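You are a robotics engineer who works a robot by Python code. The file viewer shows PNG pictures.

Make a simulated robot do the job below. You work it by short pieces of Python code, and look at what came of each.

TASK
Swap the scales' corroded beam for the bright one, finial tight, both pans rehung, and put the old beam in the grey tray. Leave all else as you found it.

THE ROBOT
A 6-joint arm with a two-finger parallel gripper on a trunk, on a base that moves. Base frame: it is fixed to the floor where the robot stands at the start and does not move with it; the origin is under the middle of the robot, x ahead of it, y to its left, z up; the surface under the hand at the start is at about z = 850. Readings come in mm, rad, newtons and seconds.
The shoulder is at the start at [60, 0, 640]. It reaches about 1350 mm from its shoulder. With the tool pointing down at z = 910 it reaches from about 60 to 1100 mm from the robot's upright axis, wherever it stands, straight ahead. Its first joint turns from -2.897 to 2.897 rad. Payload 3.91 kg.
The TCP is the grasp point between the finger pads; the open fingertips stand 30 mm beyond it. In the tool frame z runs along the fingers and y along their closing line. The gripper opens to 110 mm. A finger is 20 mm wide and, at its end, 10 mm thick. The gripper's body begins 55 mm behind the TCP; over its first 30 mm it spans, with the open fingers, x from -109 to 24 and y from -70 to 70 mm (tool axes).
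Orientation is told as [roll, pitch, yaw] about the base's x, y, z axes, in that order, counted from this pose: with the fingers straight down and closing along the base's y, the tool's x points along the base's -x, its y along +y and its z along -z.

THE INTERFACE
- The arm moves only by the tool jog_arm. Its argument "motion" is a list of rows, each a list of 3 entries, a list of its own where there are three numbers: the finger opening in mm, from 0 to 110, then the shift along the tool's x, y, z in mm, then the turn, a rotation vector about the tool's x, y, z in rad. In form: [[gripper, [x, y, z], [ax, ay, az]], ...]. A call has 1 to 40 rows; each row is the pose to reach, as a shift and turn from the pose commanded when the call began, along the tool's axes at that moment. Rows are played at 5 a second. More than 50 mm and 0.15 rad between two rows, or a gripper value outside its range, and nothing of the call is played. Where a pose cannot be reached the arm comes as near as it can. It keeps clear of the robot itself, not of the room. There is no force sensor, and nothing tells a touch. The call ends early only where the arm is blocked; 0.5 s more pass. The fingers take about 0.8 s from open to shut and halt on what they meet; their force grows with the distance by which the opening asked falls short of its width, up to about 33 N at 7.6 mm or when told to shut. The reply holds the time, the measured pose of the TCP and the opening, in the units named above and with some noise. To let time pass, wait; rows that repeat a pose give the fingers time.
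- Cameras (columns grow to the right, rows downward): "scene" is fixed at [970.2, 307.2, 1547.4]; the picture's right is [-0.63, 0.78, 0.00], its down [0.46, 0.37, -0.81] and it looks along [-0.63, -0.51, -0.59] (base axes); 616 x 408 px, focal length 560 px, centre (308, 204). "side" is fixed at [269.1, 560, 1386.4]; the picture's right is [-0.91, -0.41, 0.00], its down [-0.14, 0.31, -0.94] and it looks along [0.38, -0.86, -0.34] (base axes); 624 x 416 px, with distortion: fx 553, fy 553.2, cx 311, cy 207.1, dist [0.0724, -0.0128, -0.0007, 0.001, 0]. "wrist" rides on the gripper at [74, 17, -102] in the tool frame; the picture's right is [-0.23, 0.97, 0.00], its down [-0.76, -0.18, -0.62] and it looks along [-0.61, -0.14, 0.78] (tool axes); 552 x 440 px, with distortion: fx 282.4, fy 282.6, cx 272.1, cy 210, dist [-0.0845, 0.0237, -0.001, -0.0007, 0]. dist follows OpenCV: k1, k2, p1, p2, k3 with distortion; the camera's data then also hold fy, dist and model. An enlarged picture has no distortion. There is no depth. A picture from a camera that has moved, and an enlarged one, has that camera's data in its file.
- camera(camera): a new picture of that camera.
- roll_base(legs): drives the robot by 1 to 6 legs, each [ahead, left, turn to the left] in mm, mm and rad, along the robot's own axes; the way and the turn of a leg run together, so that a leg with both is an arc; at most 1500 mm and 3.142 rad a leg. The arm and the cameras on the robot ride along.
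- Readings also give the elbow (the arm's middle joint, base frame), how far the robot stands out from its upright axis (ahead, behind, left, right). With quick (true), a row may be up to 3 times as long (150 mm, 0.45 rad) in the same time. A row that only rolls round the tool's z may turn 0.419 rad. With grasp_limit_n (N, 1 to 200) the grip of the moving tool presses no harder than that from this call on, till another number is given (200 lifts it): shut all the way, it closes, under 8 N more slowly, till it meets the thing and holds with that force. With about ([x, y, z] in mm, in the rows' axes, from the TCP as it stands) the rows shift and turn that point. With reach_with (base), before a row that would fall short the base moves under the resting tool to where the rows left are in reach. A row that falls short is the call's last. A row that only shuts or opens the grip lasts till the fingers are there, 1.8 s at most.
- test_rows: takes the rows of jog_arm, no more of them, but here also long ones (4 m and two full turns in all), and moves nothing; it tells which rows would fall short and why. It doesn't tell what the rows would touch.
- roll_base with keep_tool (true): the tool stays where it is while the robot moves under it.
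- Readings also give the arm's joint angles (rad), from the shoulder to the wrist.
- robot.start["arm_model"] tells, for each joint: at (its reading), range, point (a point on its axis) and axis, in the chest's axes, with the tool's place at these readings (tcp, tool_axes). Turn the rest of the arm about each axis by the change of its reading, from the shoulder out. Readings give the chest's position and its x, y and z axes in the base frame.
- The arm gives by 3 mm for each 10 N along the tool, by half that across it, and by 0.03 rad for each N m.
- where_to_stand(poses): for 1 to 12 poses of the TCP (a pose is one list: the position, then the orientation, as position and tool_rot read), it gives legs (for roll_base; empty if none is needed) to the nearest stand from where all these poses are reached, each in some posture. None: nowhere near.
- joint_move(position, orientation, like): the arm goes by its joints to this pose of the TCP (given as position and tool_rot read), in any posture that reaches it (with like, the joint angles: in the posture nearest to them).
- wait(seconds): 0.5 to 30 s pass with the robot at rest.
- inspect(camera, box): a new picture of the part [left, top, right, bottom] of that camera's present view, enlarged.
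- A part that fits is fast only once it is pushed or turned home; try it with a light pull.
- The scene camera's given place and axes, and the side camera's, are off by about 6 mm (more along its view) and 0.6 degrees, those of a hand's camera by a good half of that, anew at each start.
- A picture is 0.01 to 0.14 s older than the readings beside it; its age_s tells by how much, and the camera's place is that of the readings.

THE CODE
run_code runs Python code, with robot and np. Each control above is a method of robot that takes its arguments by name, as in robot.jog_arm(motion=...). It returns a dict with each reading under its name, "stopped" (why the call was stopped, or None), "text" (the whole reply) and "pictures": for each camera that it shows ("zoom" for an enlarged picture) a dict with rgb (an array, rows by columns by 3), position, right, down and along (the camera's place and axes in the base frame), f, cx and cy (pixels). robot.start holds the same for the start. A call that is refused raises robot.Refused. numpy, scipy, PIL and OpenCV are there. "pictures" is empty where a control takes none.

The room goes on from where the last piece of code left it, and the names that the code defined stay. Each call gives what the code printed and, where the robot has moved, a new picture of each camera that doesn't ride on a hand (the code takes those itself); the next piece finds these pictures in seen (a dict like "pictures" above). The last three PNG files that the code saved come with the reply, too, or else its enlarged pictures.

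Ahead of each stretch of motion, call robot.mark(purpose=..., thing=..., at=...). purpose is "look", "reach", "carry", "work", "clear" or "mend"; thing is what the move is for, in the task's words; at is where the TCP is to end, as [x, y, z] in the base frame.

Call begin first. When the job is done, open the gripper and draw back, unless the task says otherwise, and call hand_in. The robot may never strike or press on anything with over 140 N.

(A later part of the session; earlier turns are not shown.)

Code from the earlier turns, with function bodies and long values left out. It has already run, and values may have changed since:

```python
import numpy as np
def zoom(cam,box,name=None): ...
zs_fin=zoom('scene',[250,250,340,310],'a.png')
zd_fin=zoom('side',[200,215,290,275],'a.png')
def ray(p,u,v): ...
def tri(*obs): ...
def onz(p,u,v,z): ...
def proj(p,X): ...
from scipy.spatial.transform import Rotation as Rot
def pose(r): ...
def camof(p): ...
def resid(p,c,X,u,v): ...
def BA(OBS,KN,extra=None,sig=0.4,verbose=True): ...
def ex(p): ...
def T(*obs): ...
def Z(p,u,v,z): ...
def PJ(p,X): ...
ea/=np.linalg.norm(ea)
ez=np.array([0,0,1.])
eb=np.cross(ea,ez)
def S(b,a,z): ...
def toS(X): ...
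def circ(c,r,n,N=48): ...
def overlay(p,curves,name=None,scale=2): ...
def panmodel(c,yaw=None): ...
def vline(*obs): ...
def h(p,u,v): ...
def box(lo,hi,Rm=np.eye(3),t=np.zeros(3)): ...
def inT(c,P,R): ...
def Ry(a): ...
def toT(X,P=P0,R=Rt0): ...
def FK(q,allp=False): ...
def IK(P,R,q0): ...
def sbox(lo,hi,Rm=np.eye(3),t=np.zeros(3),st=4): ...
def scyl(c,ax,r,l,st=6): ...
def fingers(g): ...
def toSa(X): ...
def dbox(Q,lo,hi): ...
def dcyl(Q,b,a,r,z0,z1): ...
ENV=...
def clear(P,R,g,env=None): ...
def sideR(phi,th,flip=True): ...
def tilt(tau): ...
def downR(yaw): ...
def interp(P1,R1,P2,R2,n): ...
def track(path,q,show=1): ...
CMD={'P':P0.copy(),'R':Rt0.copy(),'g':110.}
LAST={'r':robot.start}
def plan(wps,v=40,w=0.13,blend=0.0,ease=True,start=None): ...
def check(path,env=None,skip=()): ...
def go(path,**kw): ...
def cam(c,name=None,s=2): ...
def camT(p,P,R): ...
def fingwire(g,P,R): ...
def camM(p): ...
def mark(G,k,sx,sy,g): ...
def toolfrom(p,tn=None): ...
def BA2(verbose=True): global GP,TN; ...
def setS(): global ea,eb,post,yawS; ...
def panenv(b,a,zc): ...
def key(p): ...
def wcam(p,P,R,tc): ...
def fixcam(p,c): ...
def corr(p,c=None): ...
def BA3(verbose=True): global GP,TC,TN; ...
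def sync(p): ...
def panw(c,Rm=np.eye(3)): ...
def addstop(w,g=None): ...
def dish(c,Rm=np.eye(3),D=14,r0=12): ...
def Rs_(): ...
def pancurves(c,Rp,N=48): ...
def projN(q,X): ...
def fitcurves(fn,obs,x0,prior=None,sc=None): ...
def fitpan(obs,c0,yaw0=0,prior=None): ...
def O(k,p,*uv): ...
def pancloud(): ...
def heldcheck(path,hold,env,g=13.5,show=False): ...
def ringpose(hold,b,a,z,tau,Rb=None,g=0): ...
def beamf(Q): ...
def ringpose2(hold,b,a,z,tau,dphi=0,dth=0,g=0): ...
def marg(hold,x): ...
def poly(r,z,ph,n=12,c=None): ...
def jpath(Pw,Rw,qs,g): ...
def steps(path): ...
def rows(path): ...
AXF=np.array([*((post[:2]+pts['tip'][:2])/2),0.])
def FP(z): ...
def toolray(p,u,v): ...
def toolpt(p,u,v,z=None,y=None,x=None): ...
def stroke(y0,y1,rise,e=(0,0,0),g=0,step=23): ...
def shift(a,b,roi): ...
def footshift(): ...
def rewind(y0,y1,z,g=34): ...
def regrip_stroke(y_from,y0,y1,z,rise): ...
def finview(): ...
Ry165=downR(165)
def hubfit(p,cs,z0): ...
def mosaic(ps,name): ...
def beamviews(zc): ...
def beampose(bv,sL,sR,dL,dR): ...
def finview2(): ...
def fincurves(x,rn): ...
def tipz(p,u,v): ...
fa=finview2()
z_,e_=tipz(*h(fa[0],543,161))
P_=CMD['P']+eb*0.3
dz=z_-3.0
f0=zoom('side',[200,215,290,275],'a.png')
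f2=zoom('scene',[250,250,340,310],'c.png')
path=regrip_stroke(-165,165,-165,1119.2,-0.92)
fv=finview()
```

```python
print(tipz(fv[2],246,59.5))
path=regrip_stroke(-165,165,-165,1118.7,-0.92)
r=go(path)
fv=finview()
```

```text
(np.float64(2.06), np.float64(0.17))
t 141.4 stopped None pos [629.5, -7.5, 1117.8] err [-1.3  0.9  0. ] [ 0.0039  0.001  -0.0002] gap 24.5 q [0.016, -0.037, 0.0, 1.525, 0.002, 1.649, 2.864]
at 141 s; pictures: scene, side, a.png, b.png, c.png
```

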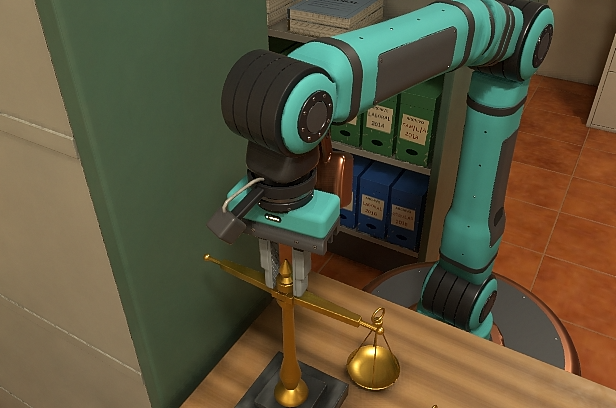

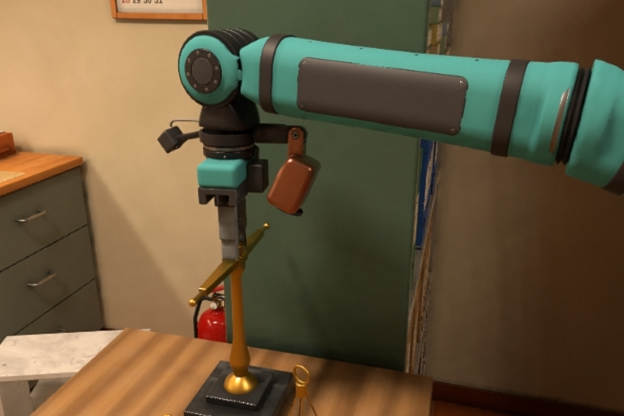

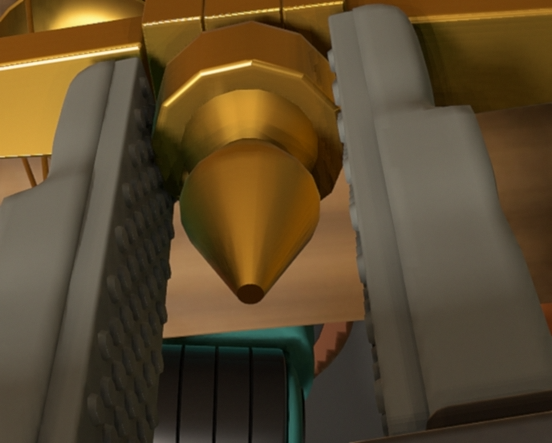

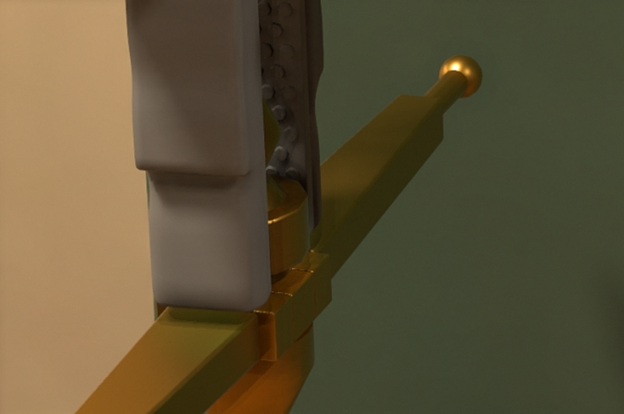

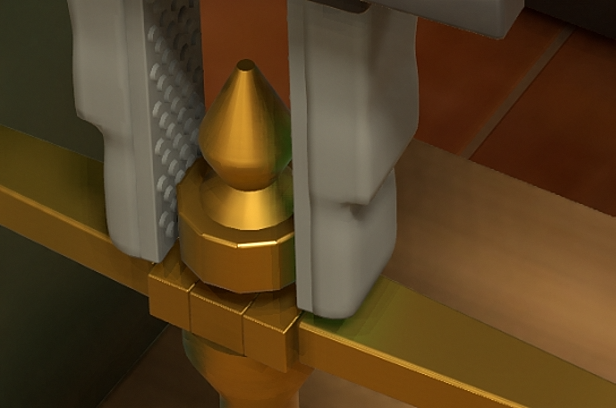

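```python
def gap_now(c):
    s1=shift(zs_fin,c,(215,55,280,130));print('tip shift px',s1,'=> mm above tight',round(-s1[1]/4.45,2));return s1
gap_now(fv[2])
path=regrip_stroke(-165,165,-135,1118.2,-0.83)
r=go(path)
fv=finview();gap_now(fv[2]);footshift();
```

```text
tip shift px (np.float64(0.1), np.float64(-4.6), 0.9) => mm above tight 1.03
t 149.5 stopped None pos [629.3, -7.4, 1118.0] err [-1.5  1.   0.6] [ 0.0007  0.0021 -0.0048] gap 24.5 q [0.016, -0.037, 0.0, 1.525, 0.002, 1.651, 2.346]
tip shift px (np.float64(0.2), np.float64(-0.8), 0.87) => mm above tight 0.18
scene corner (np.float64(-0.0), np.float64(0.9), 0.99) bell (np.float64(0.1), np.float64(1.0), 1.0) side corner (np.float64(-18.9), np.float64(-3.1), 0.63) upper (np.float64(-1.8), np.float64(0.0), 0.99)
at 150 s; pictures: scene, side, a.png, b.png, c.png
```

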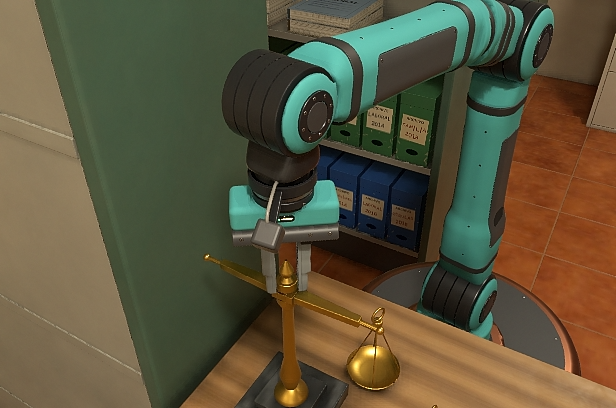

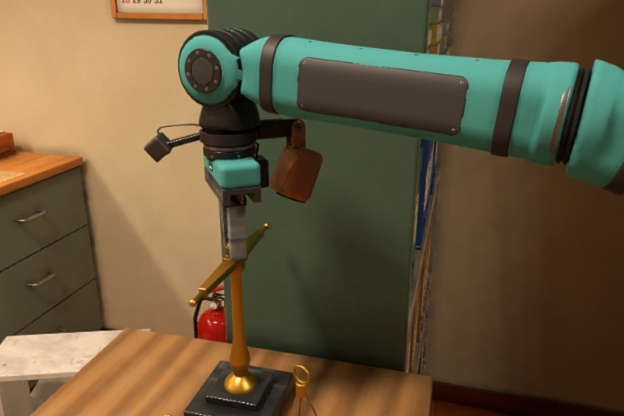

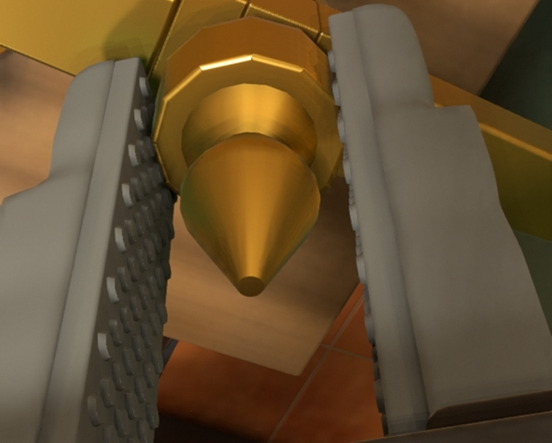

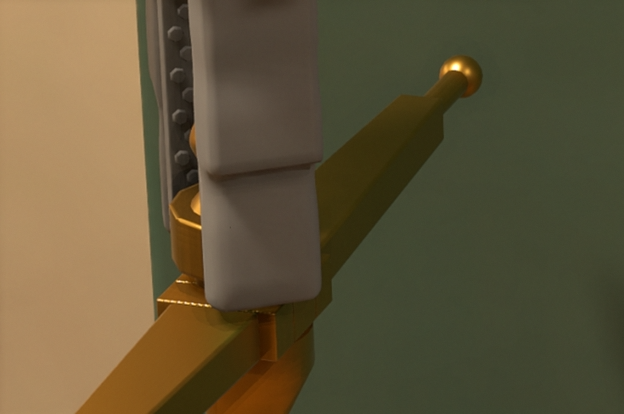

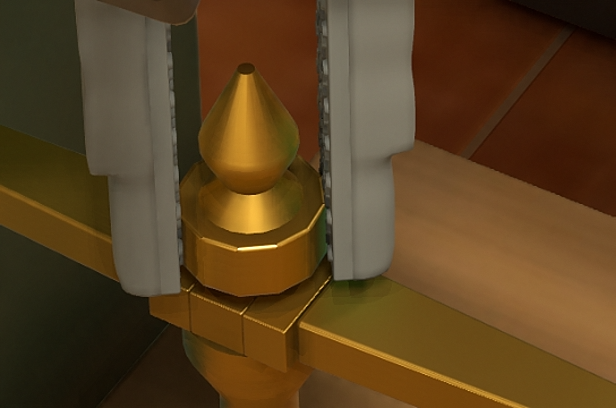

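```python
def state():
    r=LAST['r'];P,R=pose(r);print('yaw lag deg',np.degrees(Rot.from_matrix(R@CMD['R'].T).as_rotvec()[2]).round(2),'gap',r['finger_gap'])
    bv=beamviews(1079.8)
    print({k:shift(BV0[k],bv[k],(275,165,350,245)) for k in('sL','dL','sR','dR')})
BV0=beamviews(1079.8)
P_=CMD['P'].copy()
r=go([(P_-ez*0.08*t,downR(-135-30*t),0) for t in (0.35,0.75,1)])
fv=finview();gap_now(fv[2]);state()
```

```text
t 150.7 stopped None pos [629.3, -7.5, 1117.9] err [-1.5  0.9  0.6] [ 0.001   0.0003 -0.0062] gap 24.5 q [0.014, -0.035, 0.0, 1.524, 0.0, 1.651, 2.868]
tip shift px (np.float64(-0.2), np.float64(-0.4), 0.92) => mm above tight 0.09
yaw lag deg -0.36 gap 24.5
{'sL': (np.float64(-0.1), np.float64(0.1), 1.0), 'dL': (np.float64(-0.1), np.float64(-0.0), 1.0), 'sR': (np.float64(-0.0), np.float64(0.1), 1.0), 'dR': (np.float64(-0.0), np.float64(0.0), 1.0)}
at 151 s; pictures: scene, side, a.png, b.png, c.png
```

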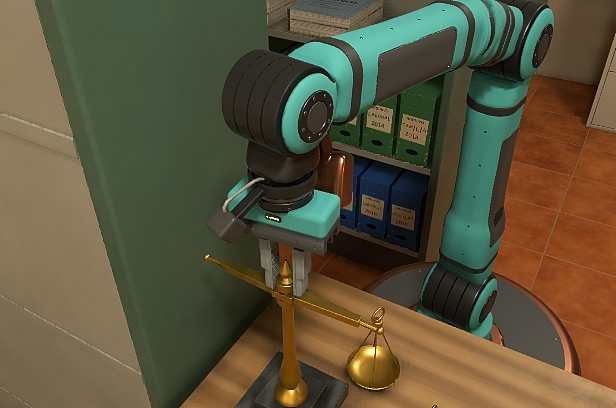

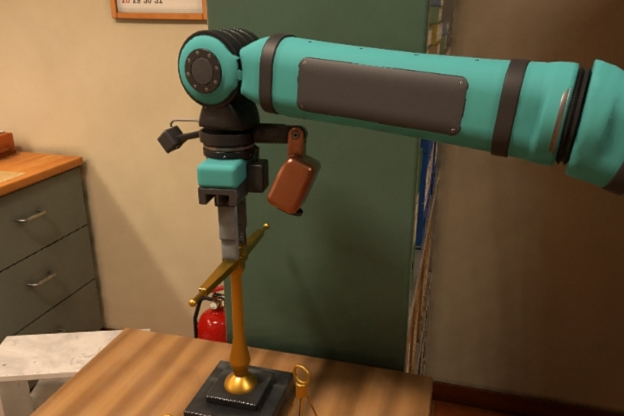

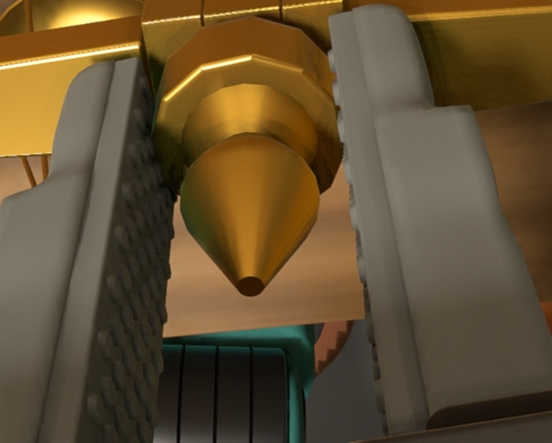

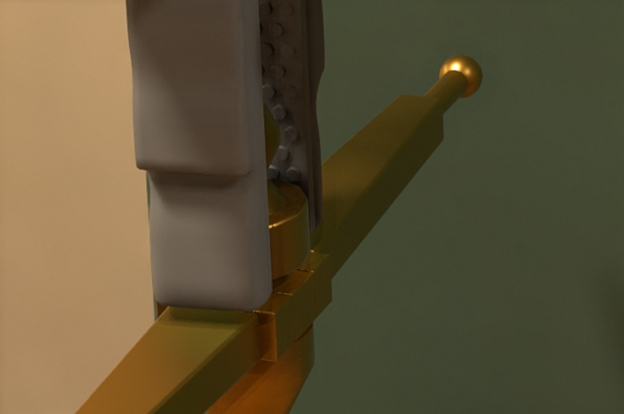

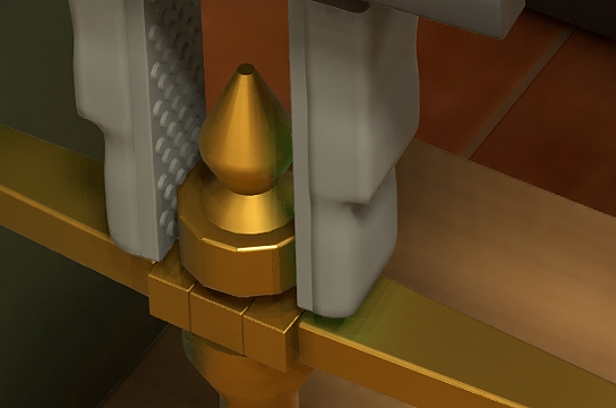

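```python
p0=rewind(-165,135,1117.6);Pc=p0[-1][0]
r=go(p0+[(Pc,downR(135),0)]+[(Pc,downR(y),0) for y in (128,116,108,105)])
fv=finview();state();YC=105
```

```text
t 156.0 stopped None pos [630.3, -8.2, 1119.6] err [-0.5  0.2  2. ] [ 0.0003 -0.001  -0.0016] gap 24.5 q [0.014, -0.037, 0.0, 1.522, 0.0, 1.651, -1.847]
yaw lag deg -0.09 gap 24.5
{'sL': (np.float64(0.4), np.float64(-0.3), 0.99), 'dL': (np.float64(0.3), np.float64(0.0), 1.0), 'sR': (np.float64(0.3), np.float64(-0.3), 0.98), 'dR': (np.float64(0.4), np.float64(0.3), 0.98)}
at 156 s; pictures: scene, side, a.png, b.png, c.png
```

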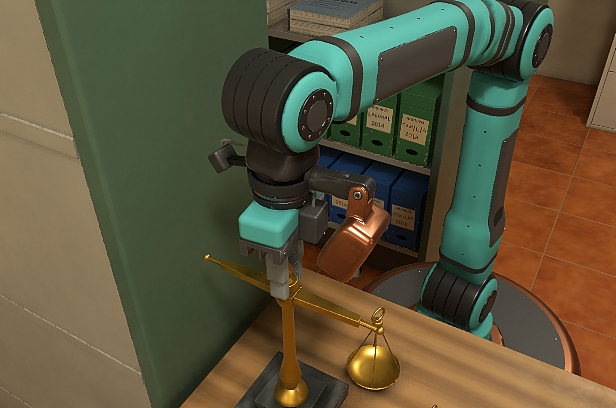

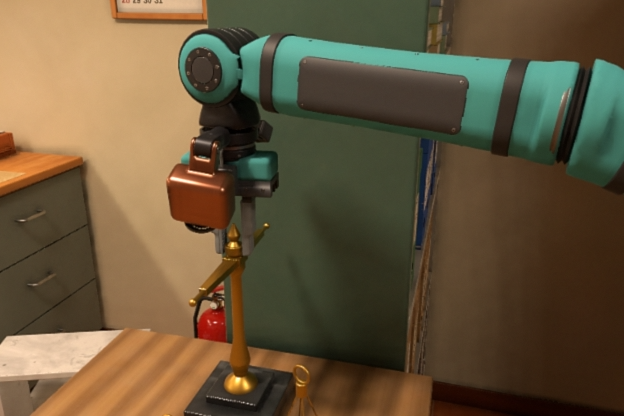

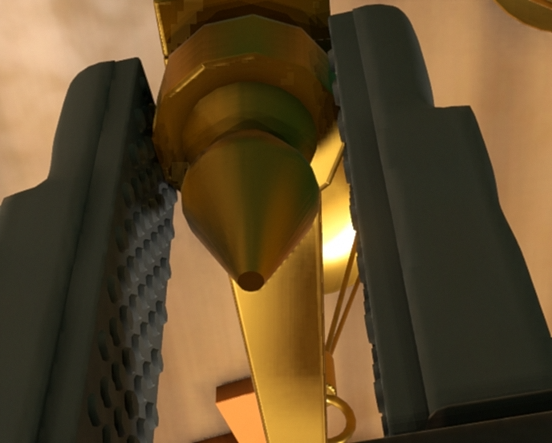

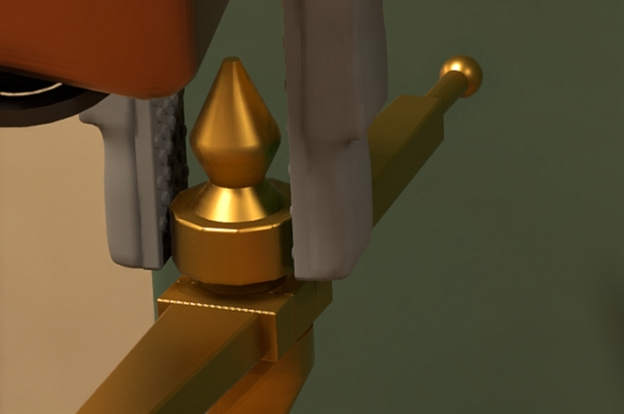

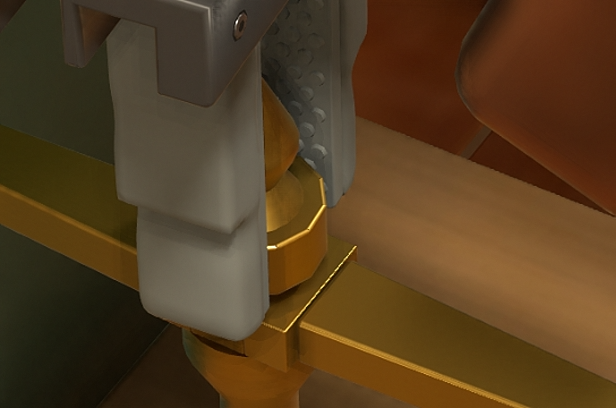

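```python
print('side tip',shift(zd_fin,fv[1],(205,45,265,110)))
def state():
    r=LAST['r'];P,R=pose(r);lag=np.degrees(Rot.from_matrix(R@CMD['R'].T).as_rotvec()[2])
    bv=beamviews(1079.8);sh={k:shift(BV0[k],bv[k],(275,165,350,245)) for k in('dL','dR')}
    d=zoom('side',[200,215,290,275]);ts=shift(zd_fin,d,(205,45,265,110))
    print('lag',round(lag,2),'gap',r['finger_gap'],{k:tuple(map(float,v)) for k,v in sh.items()},'tip',tuple(map(float,ts)))
    return lag>0.7 or abs(r['finger_gap']-24.5)>0.25 or abs(sh['dR'][0]-sh['dL'][0])>2.5
for i in range(3):
    r=go([(CMD['P'],downR(YC-10),0),(CMD['P'],downR(YC-20),0)]);YC-=20
    if state(): break
print(YC);fv=finview()
```

```text
side tip (np.float64(-0.9), np.float64(11.2), 0.65)
t 156.9 stopped None pos [630.1, -8.2, 1119.6] err [-0.7  0.2  2. ] [ 0.0008 -0.0021  0.0015] gap 24.5 q [0.014, -0.037, 0.0, 1.524, 0.0, 1.651, -1.499]
lag 0.08 gap 24.5 {'dL': (0.3, 0.0, 1.0), 'dR': (0.4, 0.3, 0.98)} tip (6.3, -10.8, 0.48)
t 157.9 stopped None pos [630.0, -8.1, 1119.5] err [-0.8  0.3  1.9] [-0.0027 -0.001  -0.0045] gap 24.5 q [0.012, -0.037, 0.0, 1.524, -0.002, 1.651, -1.145]
lag -0.26 gap 24.5 {'dL': (0.3, 0.0, 1.0), 'dR': (0.3, 0.4, 0.98)} tip (-2.1, -0.0, 0.58)
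t 158.8 stopped None pos [629.8, -8.0, 1119.5] err [-1.   0.4  1.9] [-0.0014 -0.0014  0.0026] gap 24.5 q [0.014, -0.037, 0.0, 1.524, -0.002, 1.653, -0.801]
lag 0.15 gap 24.5 {'dL': (0.3, 0.1, 1.0), 'dR': (0.3, 0.3, 0.98)} tip (20.8, 0.0, 0.32)
45
at 159 s; pictures: scene, side, a.png, b.png, c.png
```

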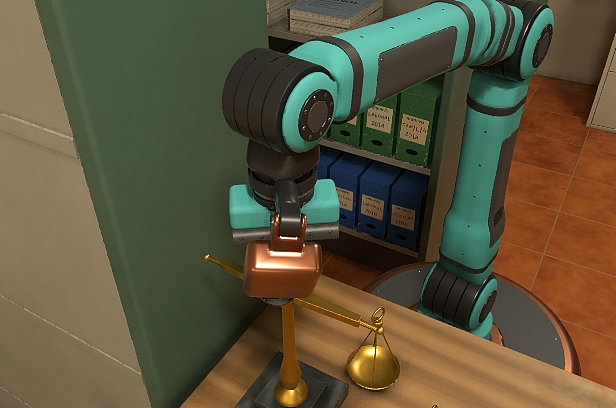

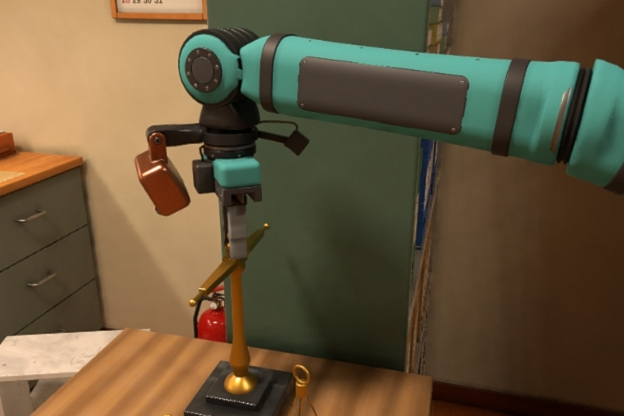

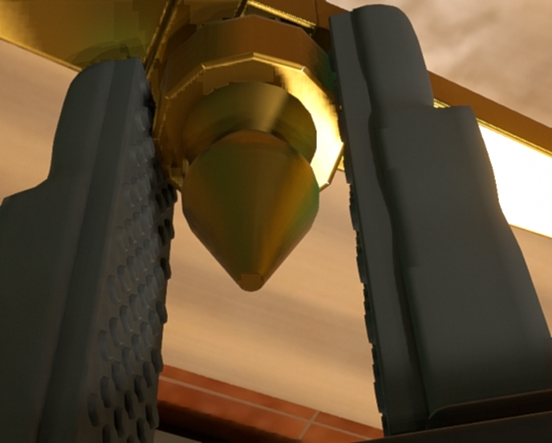

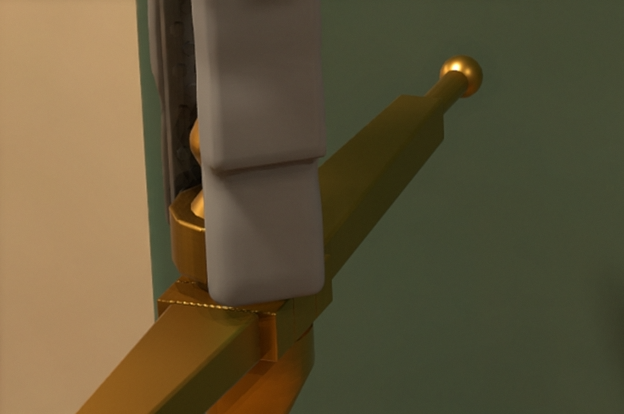

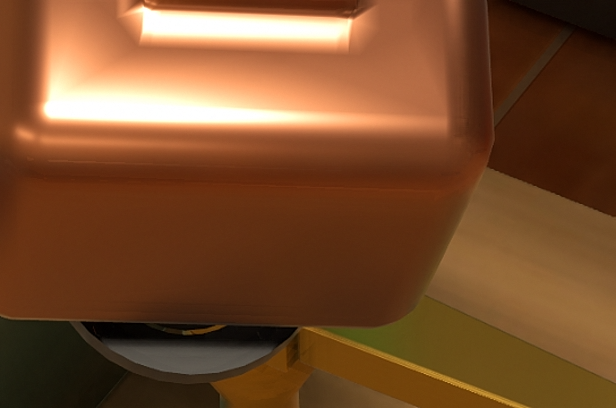

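```python
def state():
    r=LAST['r'];P,R=pose(r);lag=np.degrees(Rot.from_matrix(R@CMD['R'].T).as_rotvec()[2])
    bv=beamviews(1079.8);sh={k:shift(BV0[k],bv[k],(275,165,350,245)) for k in('dL','dR')}
    print('   yaw',YC,'lag',round(lag,2),'gap',r['finger_gap'],{k:tuple(map(float,v)) for k,v in sh.items()})
    return lag>0.6 or abs(r['finger_gap']-24.5)>0.25 or abs(sh['dR'][0]-sh['dL'][0])>2.0
for i in range(4):
    r=go([(CMD['P'],downR(YC-7.5),0),(CMD['P'],downR(YC-15),0)]);YC-=15
    if state(): break
fv=finview()
```

```text
t 159.6 stopped None pos [630.0, -7.9, 1119.5] err [-0.8  0.5  1.9] [-0.0019  0.0012 -0.0036] gap 24.5 q [0.014, -0.035, 0.0, 1.522, -0.002, 1.653, -0.534]
   yaw 30 lag -0.21 gap 24.5 {'dL': (-0.3, -0.1, 1.0), 'dR': (-0.1, -0.0, 1.0)}
t 160.5 stopped None pos [629.8, -7.8, 1119.4] err [-1.   0.6  1.8] [-0.0005  0.0019  0.0002] gap 24.5 q [0.014, -0.037, 0.0, 1.524, -0.002, 1.653, -0.274]
   yaw 15 lag 0.01 gap 24.5 {'dL': (0.4, 0.1, 0.99), 'dR': (0.2, 0.3, 0.99)}
t 161.4 stopped None pos [629.4, -7.2, 1119.3] err [-1.4  1.2  1.7] [-0.001  0.002  0.007] gap 24.5 q [0.014, -0.037, 0.0, 1.524, 0.0, 1.653, -0.021]
   yaw 0 lag 0.4 gap 24.5 {'dL': (0.6, 0.2, 0.99), 'dR': (0.0, 0.3, 0.99)}
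t 162.3 stopped None pos [629.9, -7.3, 1119.3] err [-0.9  1.1  1.7] [0.0015 0.0017 0.0118] gap 24.7 q [0.016, -0.035, 0.0, 1.522, 0.002, 1.656, 0.234]
   yaw -15 lag 0.68 gap 24.7 {'dL': (0.6, 0.2, 0.97), 'dR': (0.0, 0.3, 0.99)}
at 162 s; pictures: scene, side, a.png, b.png, c.png
```

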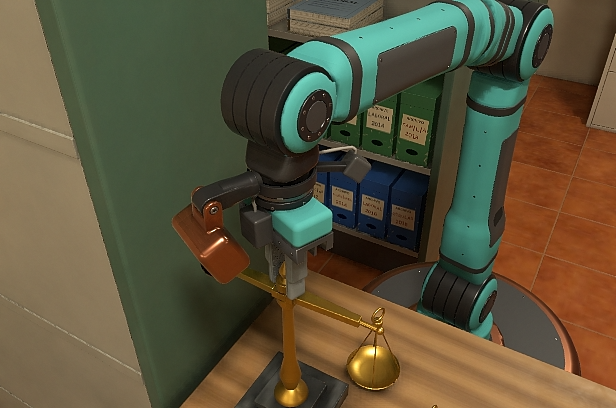

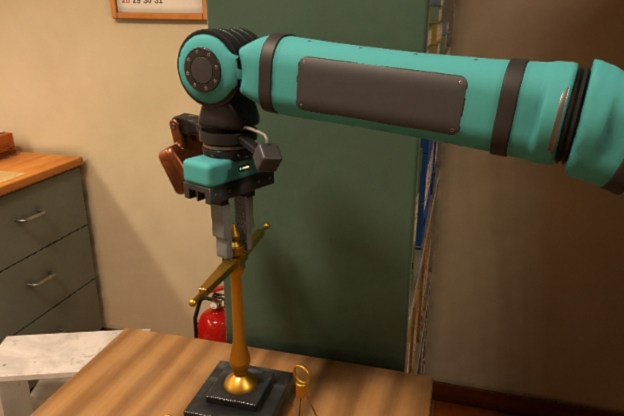

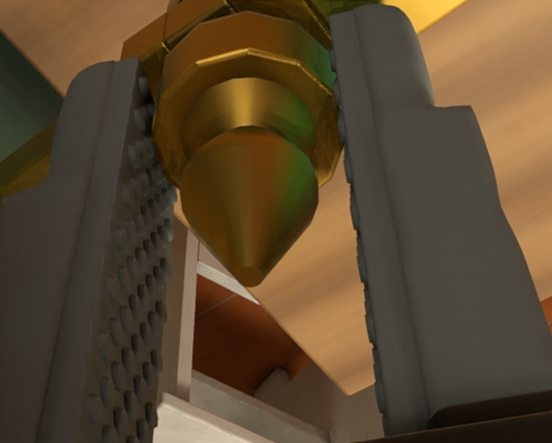

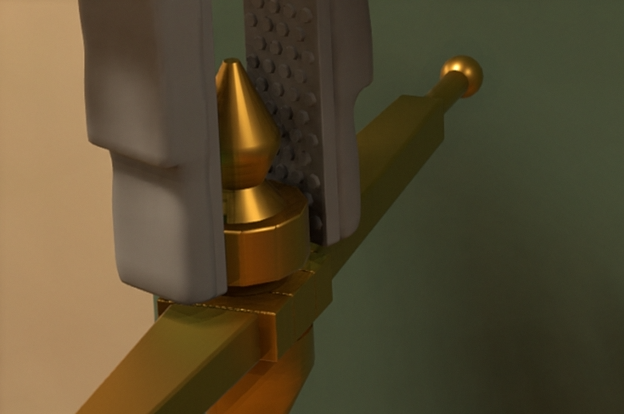

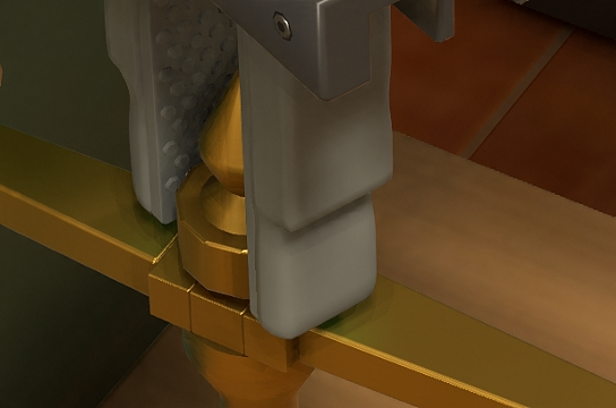

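```python
fvA=fv
r=go([(CMD['P'],downR(YC-5),0),(CMD['P'],downR(YC-10),0)]);YC-=10
state();fv=finview();footshift()
mosaic([fvA[0],fv[0],fvA[1],fv[1]],'a.png')
```

```text
t 163.2 stopped None pos [629.9, -7.6, 1119.0] err [-0.9  0.8  1.4] [-0.0005  0.0013  0.0133] gap 25.2 q [0.014, -0.035, 0.0, 1.522, 0.002, 1.653, 0.41]
   yaw -25 lag 0.76 gap 25.2 {'dL': (0.2, 0.3, 0.81), 'dR': (-0.1, 0.2, 0.99)}
scene corner (np.float64(-0.0), np.float64(0.9), 0.99) bell (np.float64(0.1), np.float64(1.0), 1.0) side corner (np.float64(-18.8), np.float64(-3.1), 0.63) upper (np.float64(-1.8), np.float64(0.0), 0.99)
at 163 s; pictures: scene, side, b.png, c.png, a.png
```

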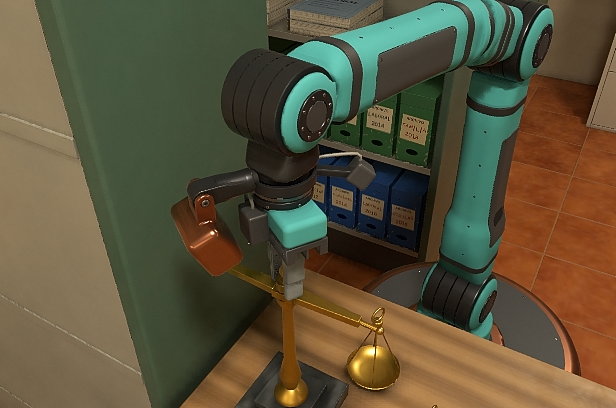

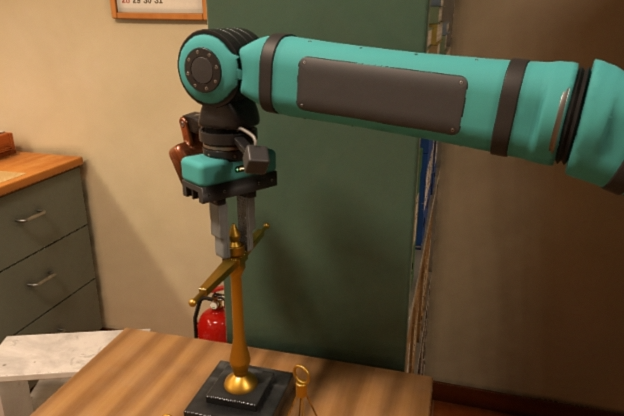

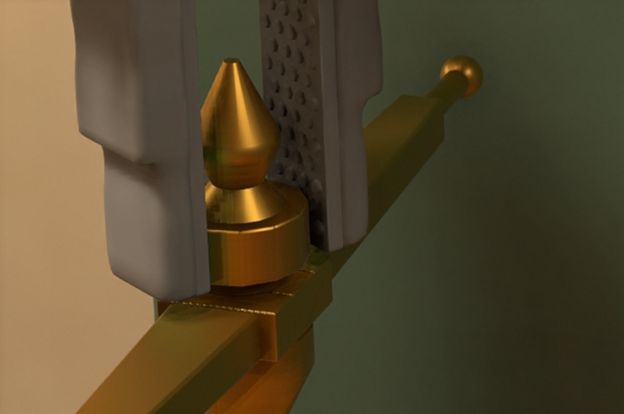

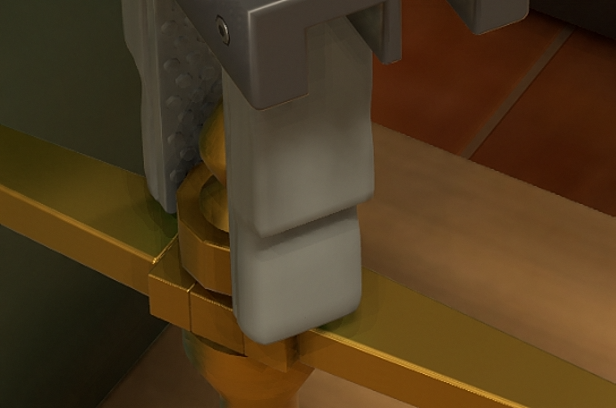

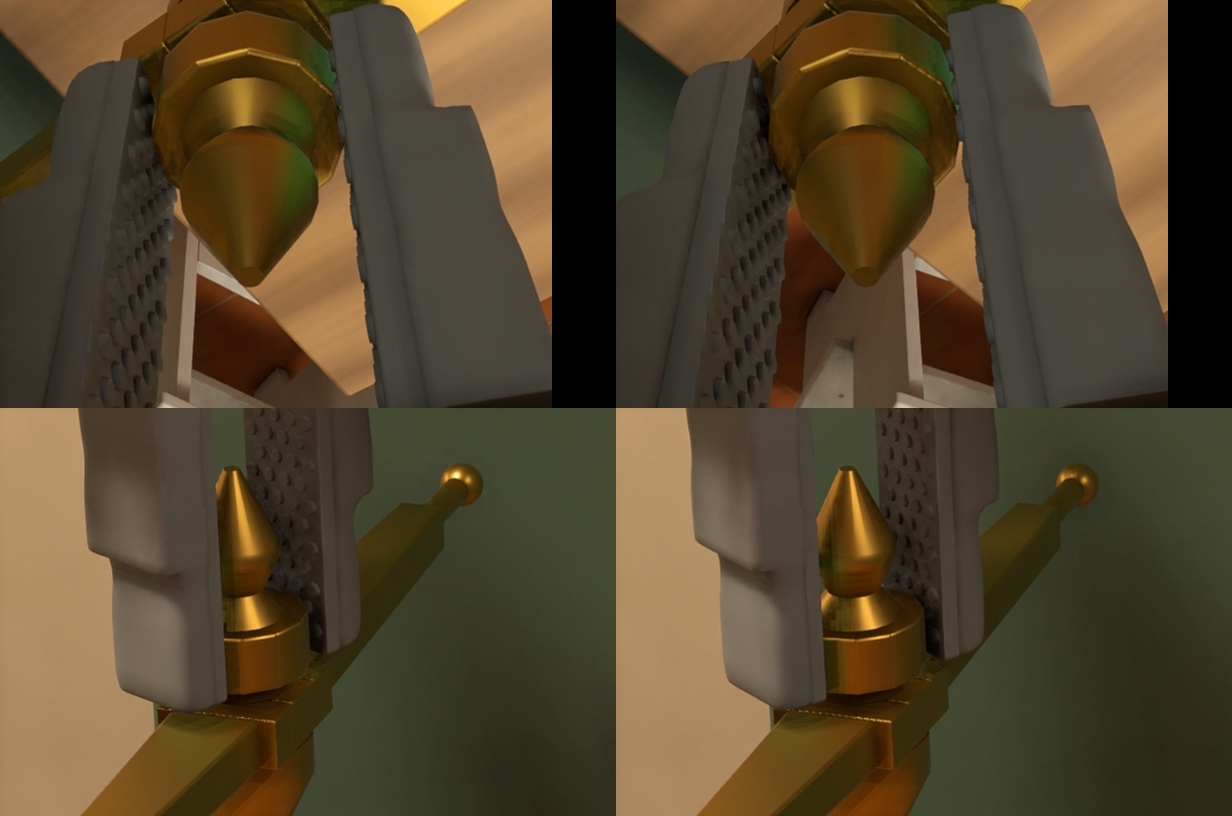

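```python
n1=zoom('scene',[325,298,435,398]);n2=zoom('side',[262,355,352,416])
overlay(n1,[],'a.png');overlay(n2,[],'b.png')
bv=beamviews(1079.8);mosaic(list(bv.values()),'c.png')
```

```text
at 163 s; pictures: a.png, b.png, c.png
```

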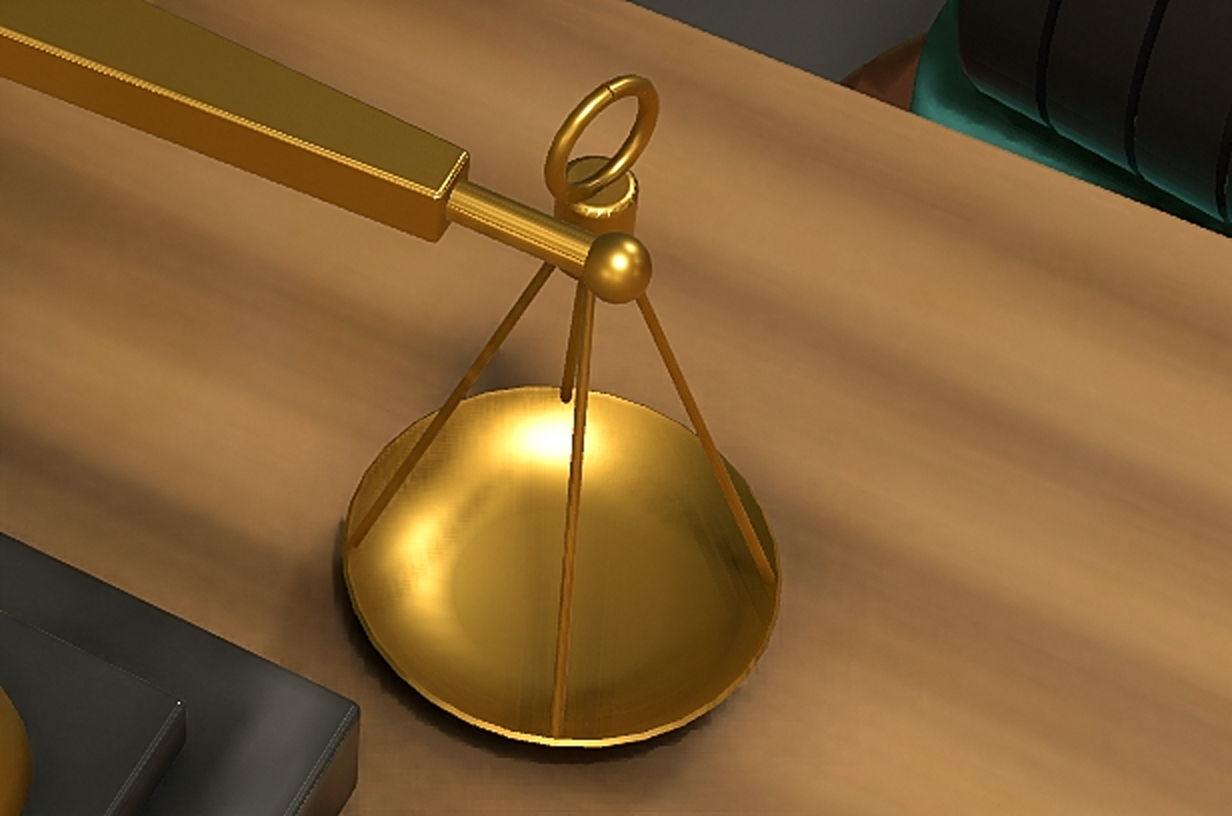

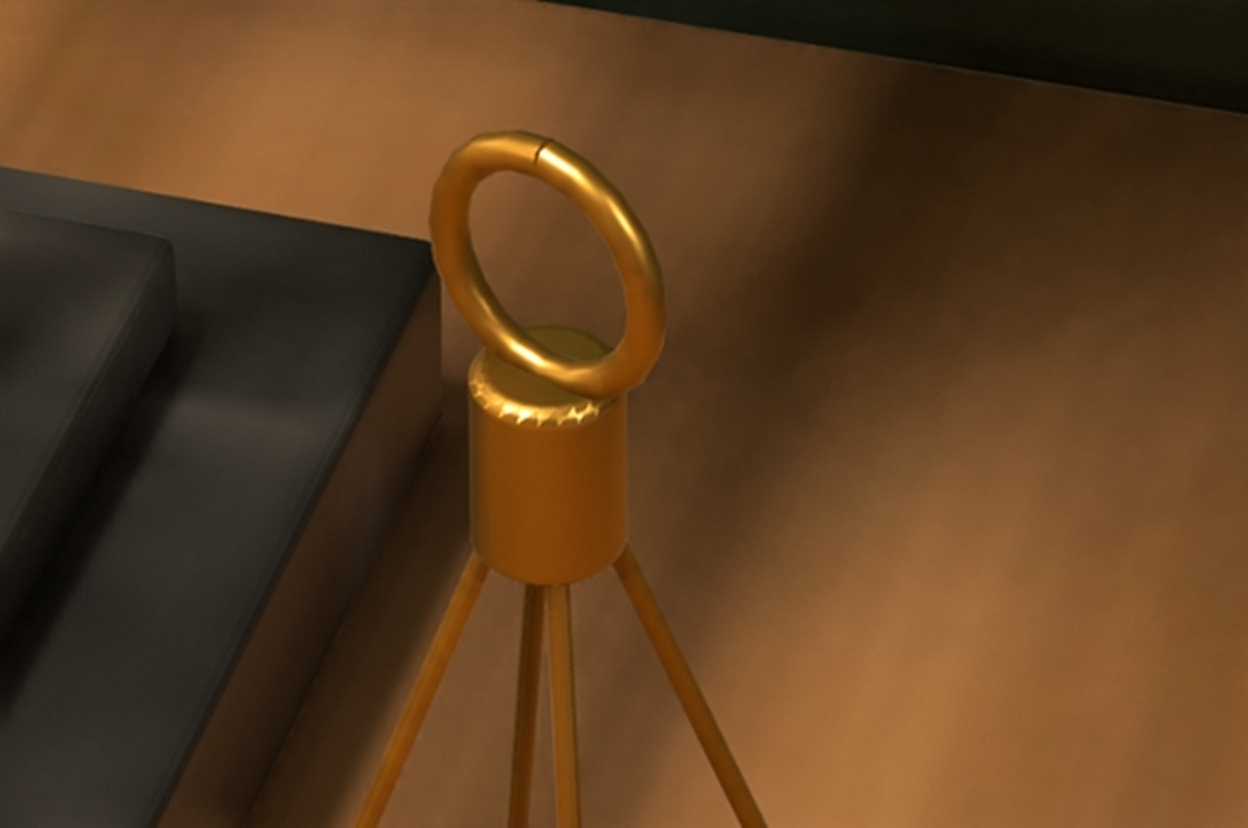

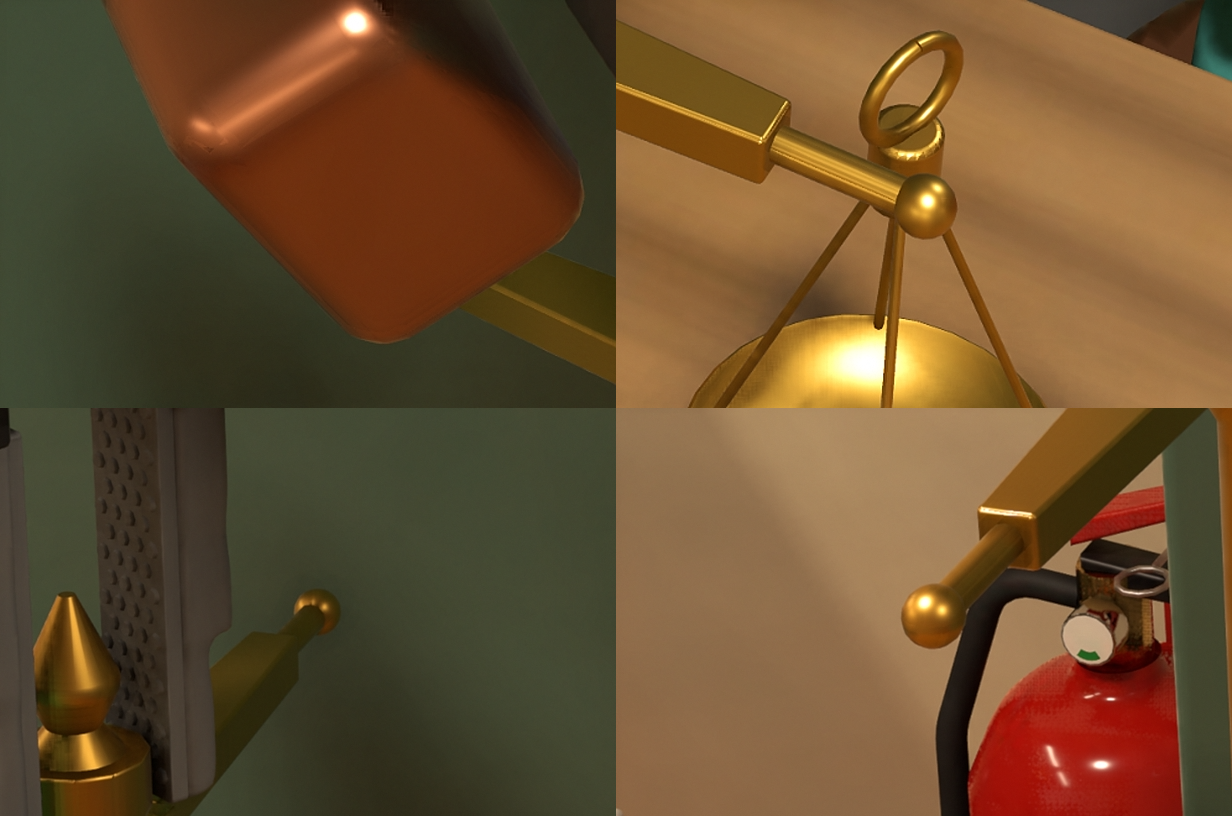

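```python
RR=11.3
obs=O('ring',n1,(556,170),(575,123),(630,83),(650,105),(635,150),(605,178),(570,193))+O('ring',n2,(450,215),(470,165),(580,172),(630,235),(645,300),(630,360),(585,380),(520,350),(470,290))+O('seam',n1,(611,90))+O('seam',n2,(542,147))\
+O('rim',n1,(344,550),(380,660),(470,728),(570,746),(690,720),(765,645),(781,575),(740,470),(640,402),(530,386),(420,420))+O('hubb',n2,(480,560),(545,585),(605,570))
cF2,RpF2=fitpan(obs,S(-112,75,974.5),-20)
ENV['post']=lambda Q:np.minimum.reduce([dcyl(Q,0,0,13,1060,1101),dcyl(Q,0,0,9,1100,1130),dcyl(Q,0,0,9.5,880,1060),dcyl(Q,0,0,15,880,960),dbox(Q,(-58,-58,850),(58,58,875)),dbox(Q,(-36,-36,850),(36,36,888))])
ZB=1079.9
sF=toS(cF2);ENV['panF']=panenv(sF[0],sF[1],sF[2])
```

```text
rms 0.42 max 1.13
ring [-111.7   74.   975. ] rot(b,a,z) deg [ -0.2   0.2 -21.9]
at 163 s; pictures: none, as the robot has not moved
```

```python
Rg=sideR(38,12);GF2=cF2-ez*22.0-Rg[:,2]*22.5
P_=CMD['P'].copy();Rnow=CMD['R'].copy()
robot.mark(purpose='clear',thing='finial',at=(P_+ez*50).round(0).tolist())
r=go([(P_,downR(YC+1),42)]+[(P_+ez*d,downR(YC+1+k),42) for d,k in ((8,1),(25,5),(45,11))])
CMD['P']=CMD['P']+[-0.5,0.7,0.3]
q_now=np.array(LAST['r']['joint angles']);A=CMD['P'].copy()
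B=GF2+ez*52;qB=IK(B,Rg,np.array([-.55,-.5,0,2.4,-1.6,1,-1.2]));qA=IK(A,CMD['R'],q_now);print(qA.round(2),qB.round(2))
wps=[]
for t in np.linspace(0,1,21)[1:]:
    s=np.clip((t-0.1)/0.9,0,1);q=qA+(qB-qA)*s;q[6]=qA[6]+(qB[6]-qA[6])*min(1,t/0.8)
    R=Rot.from_matrix(FK(q)[1]).as_matrix() if t<1 else Rg
    hx=1-(1-t)**2;hz=np.clip((t-0.3)/0.7,0,1)**1.6
    P=A+(B-A)*hx;P[2]=A[2]+(B[2]-A[2])*hz+14*np.sin(np.pi*min(1,t/0.6))
    wps.append((P,R,42-8*t))
path=plan(wps,v=30,w=0.135,blend=0.7,ease=True)
path+=[(GF2+ez*d,Rg,34) for d in (38,22,10,3.5,1.5)]
check(path);print(steps(path));t=robot.test_rows(motion=rows(path))['text'];print(t)
for P,R,g in path[::3]: print(toS(P),list(clear(P,R,g).items())[:2])
```

```text
t 164.4 stopped None pos [628.1, -8.2, 1162.1] err [-2.7  0.2 -0.5] [-0.0015  0.0024  0.0019] gap 41.9 q [0.016, -0.021, 0.0, 1.426, 0.0, 1.737, 0.209]
[ 0.01 -0.01  0.    1.42  0.    1.74  0.21] [-0.55 -0.48  0.    2.38 -1.52  1.03 -1.31]
rows 29 joint margin 0.11 max dq 0.11 q end [-0.56 -0.45  0.    2.46 -1.59  1.03 -1.18] clear [('fing-panF', 8.8), ('fing-post', 10.0), ('copper-table', 20.3), ('copper-panF', 35.4), ('fing-beam', 51.2)]
(np.float64(18.626839944987257), 0.13072519059538895)
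every row is in reach
[  -9.5    6.8 1165.6] [('fing-post', 10.0), ('fing-beam', 51.2)]
[ -45.1   30.9 1174.7] [('fing-post', 31.5), ('fing-beam', 62.9)]
[ -69.4   47.3 1175.7] [('fing-post', 49.6), ('fing-beam', 80.7)]
[ -88.4   60.1 1161.4] [('fing-post', 60.7), ('fing-beam', 80.8)]
[-103.2   70.1 1136. ] [('copper-beam', 64.5), ('fing-beam', 72.2)]
[-114.3   77.6 1109.2] [('fing-beam', 70.3), ('copper-beam', 72.3)]
[-122.1   82.9 1081.9] [('fing-panF', 70.6), ('fing-beam', 76.7)]
[-128.    86.9 1036.5] [('fing-panF', 34.9), ('copper-panF', 62.1)]
[-129.    87.6  995.6] [('fing-panF', 9.6), ('copper-panF', 48.3)]
[-129.    87.6  961.1] [('fing-panF', 9.5), ('copper-table', 22.3)]
at 164 s; pictures: scene, side
```

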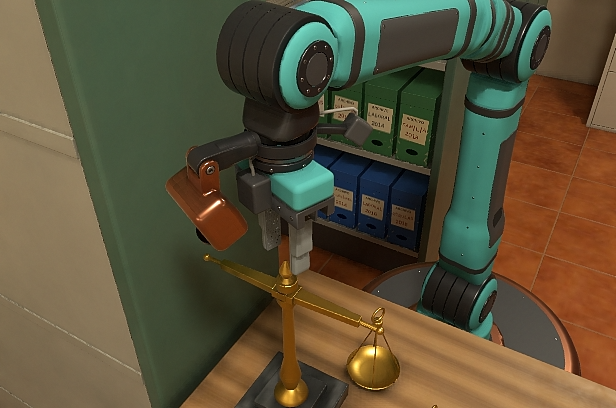

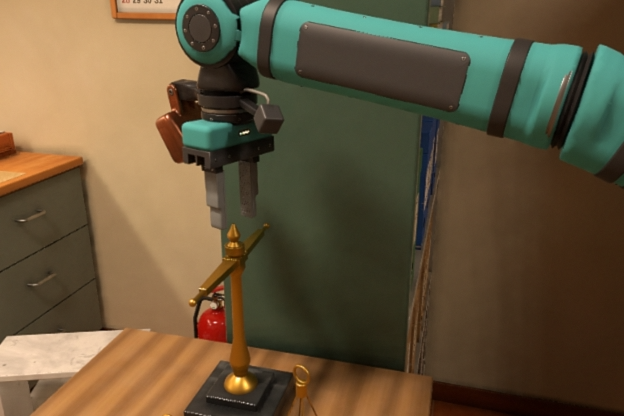

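```python
bv=beamviews(1079.8);mosaic(list(bv.values()),'c.png')
robot.mark(purpose='reach',thing='far pan',at=GF2.round(0).tolist())
r=go(path)
w17=cam('wrist');n3=zoom('wrist',[205,100,385,240],'a.png');n4=zoom('side',[270,350,350,416]);n5=zoom('scene',[365,280,475,360]);mosaic([n4,n5],'b.png')
print(toolfrom(w17)[0]-CMD['P'])
```

```text
t 170.8 stopped None pos [490.0, 60.2, 959.6] err [0.2 0.8 0.5] [ 0.0038 -0.0029  0.003 ] gap 34.2 q [-0.557, -0.45, 0.0, 2.461, -1.587, 1.031, -1.176]
[-0.23317169 -0.13973113  0.66930202]
at 171 s; pictures: scene, side, c.png, a.png, b.png
```

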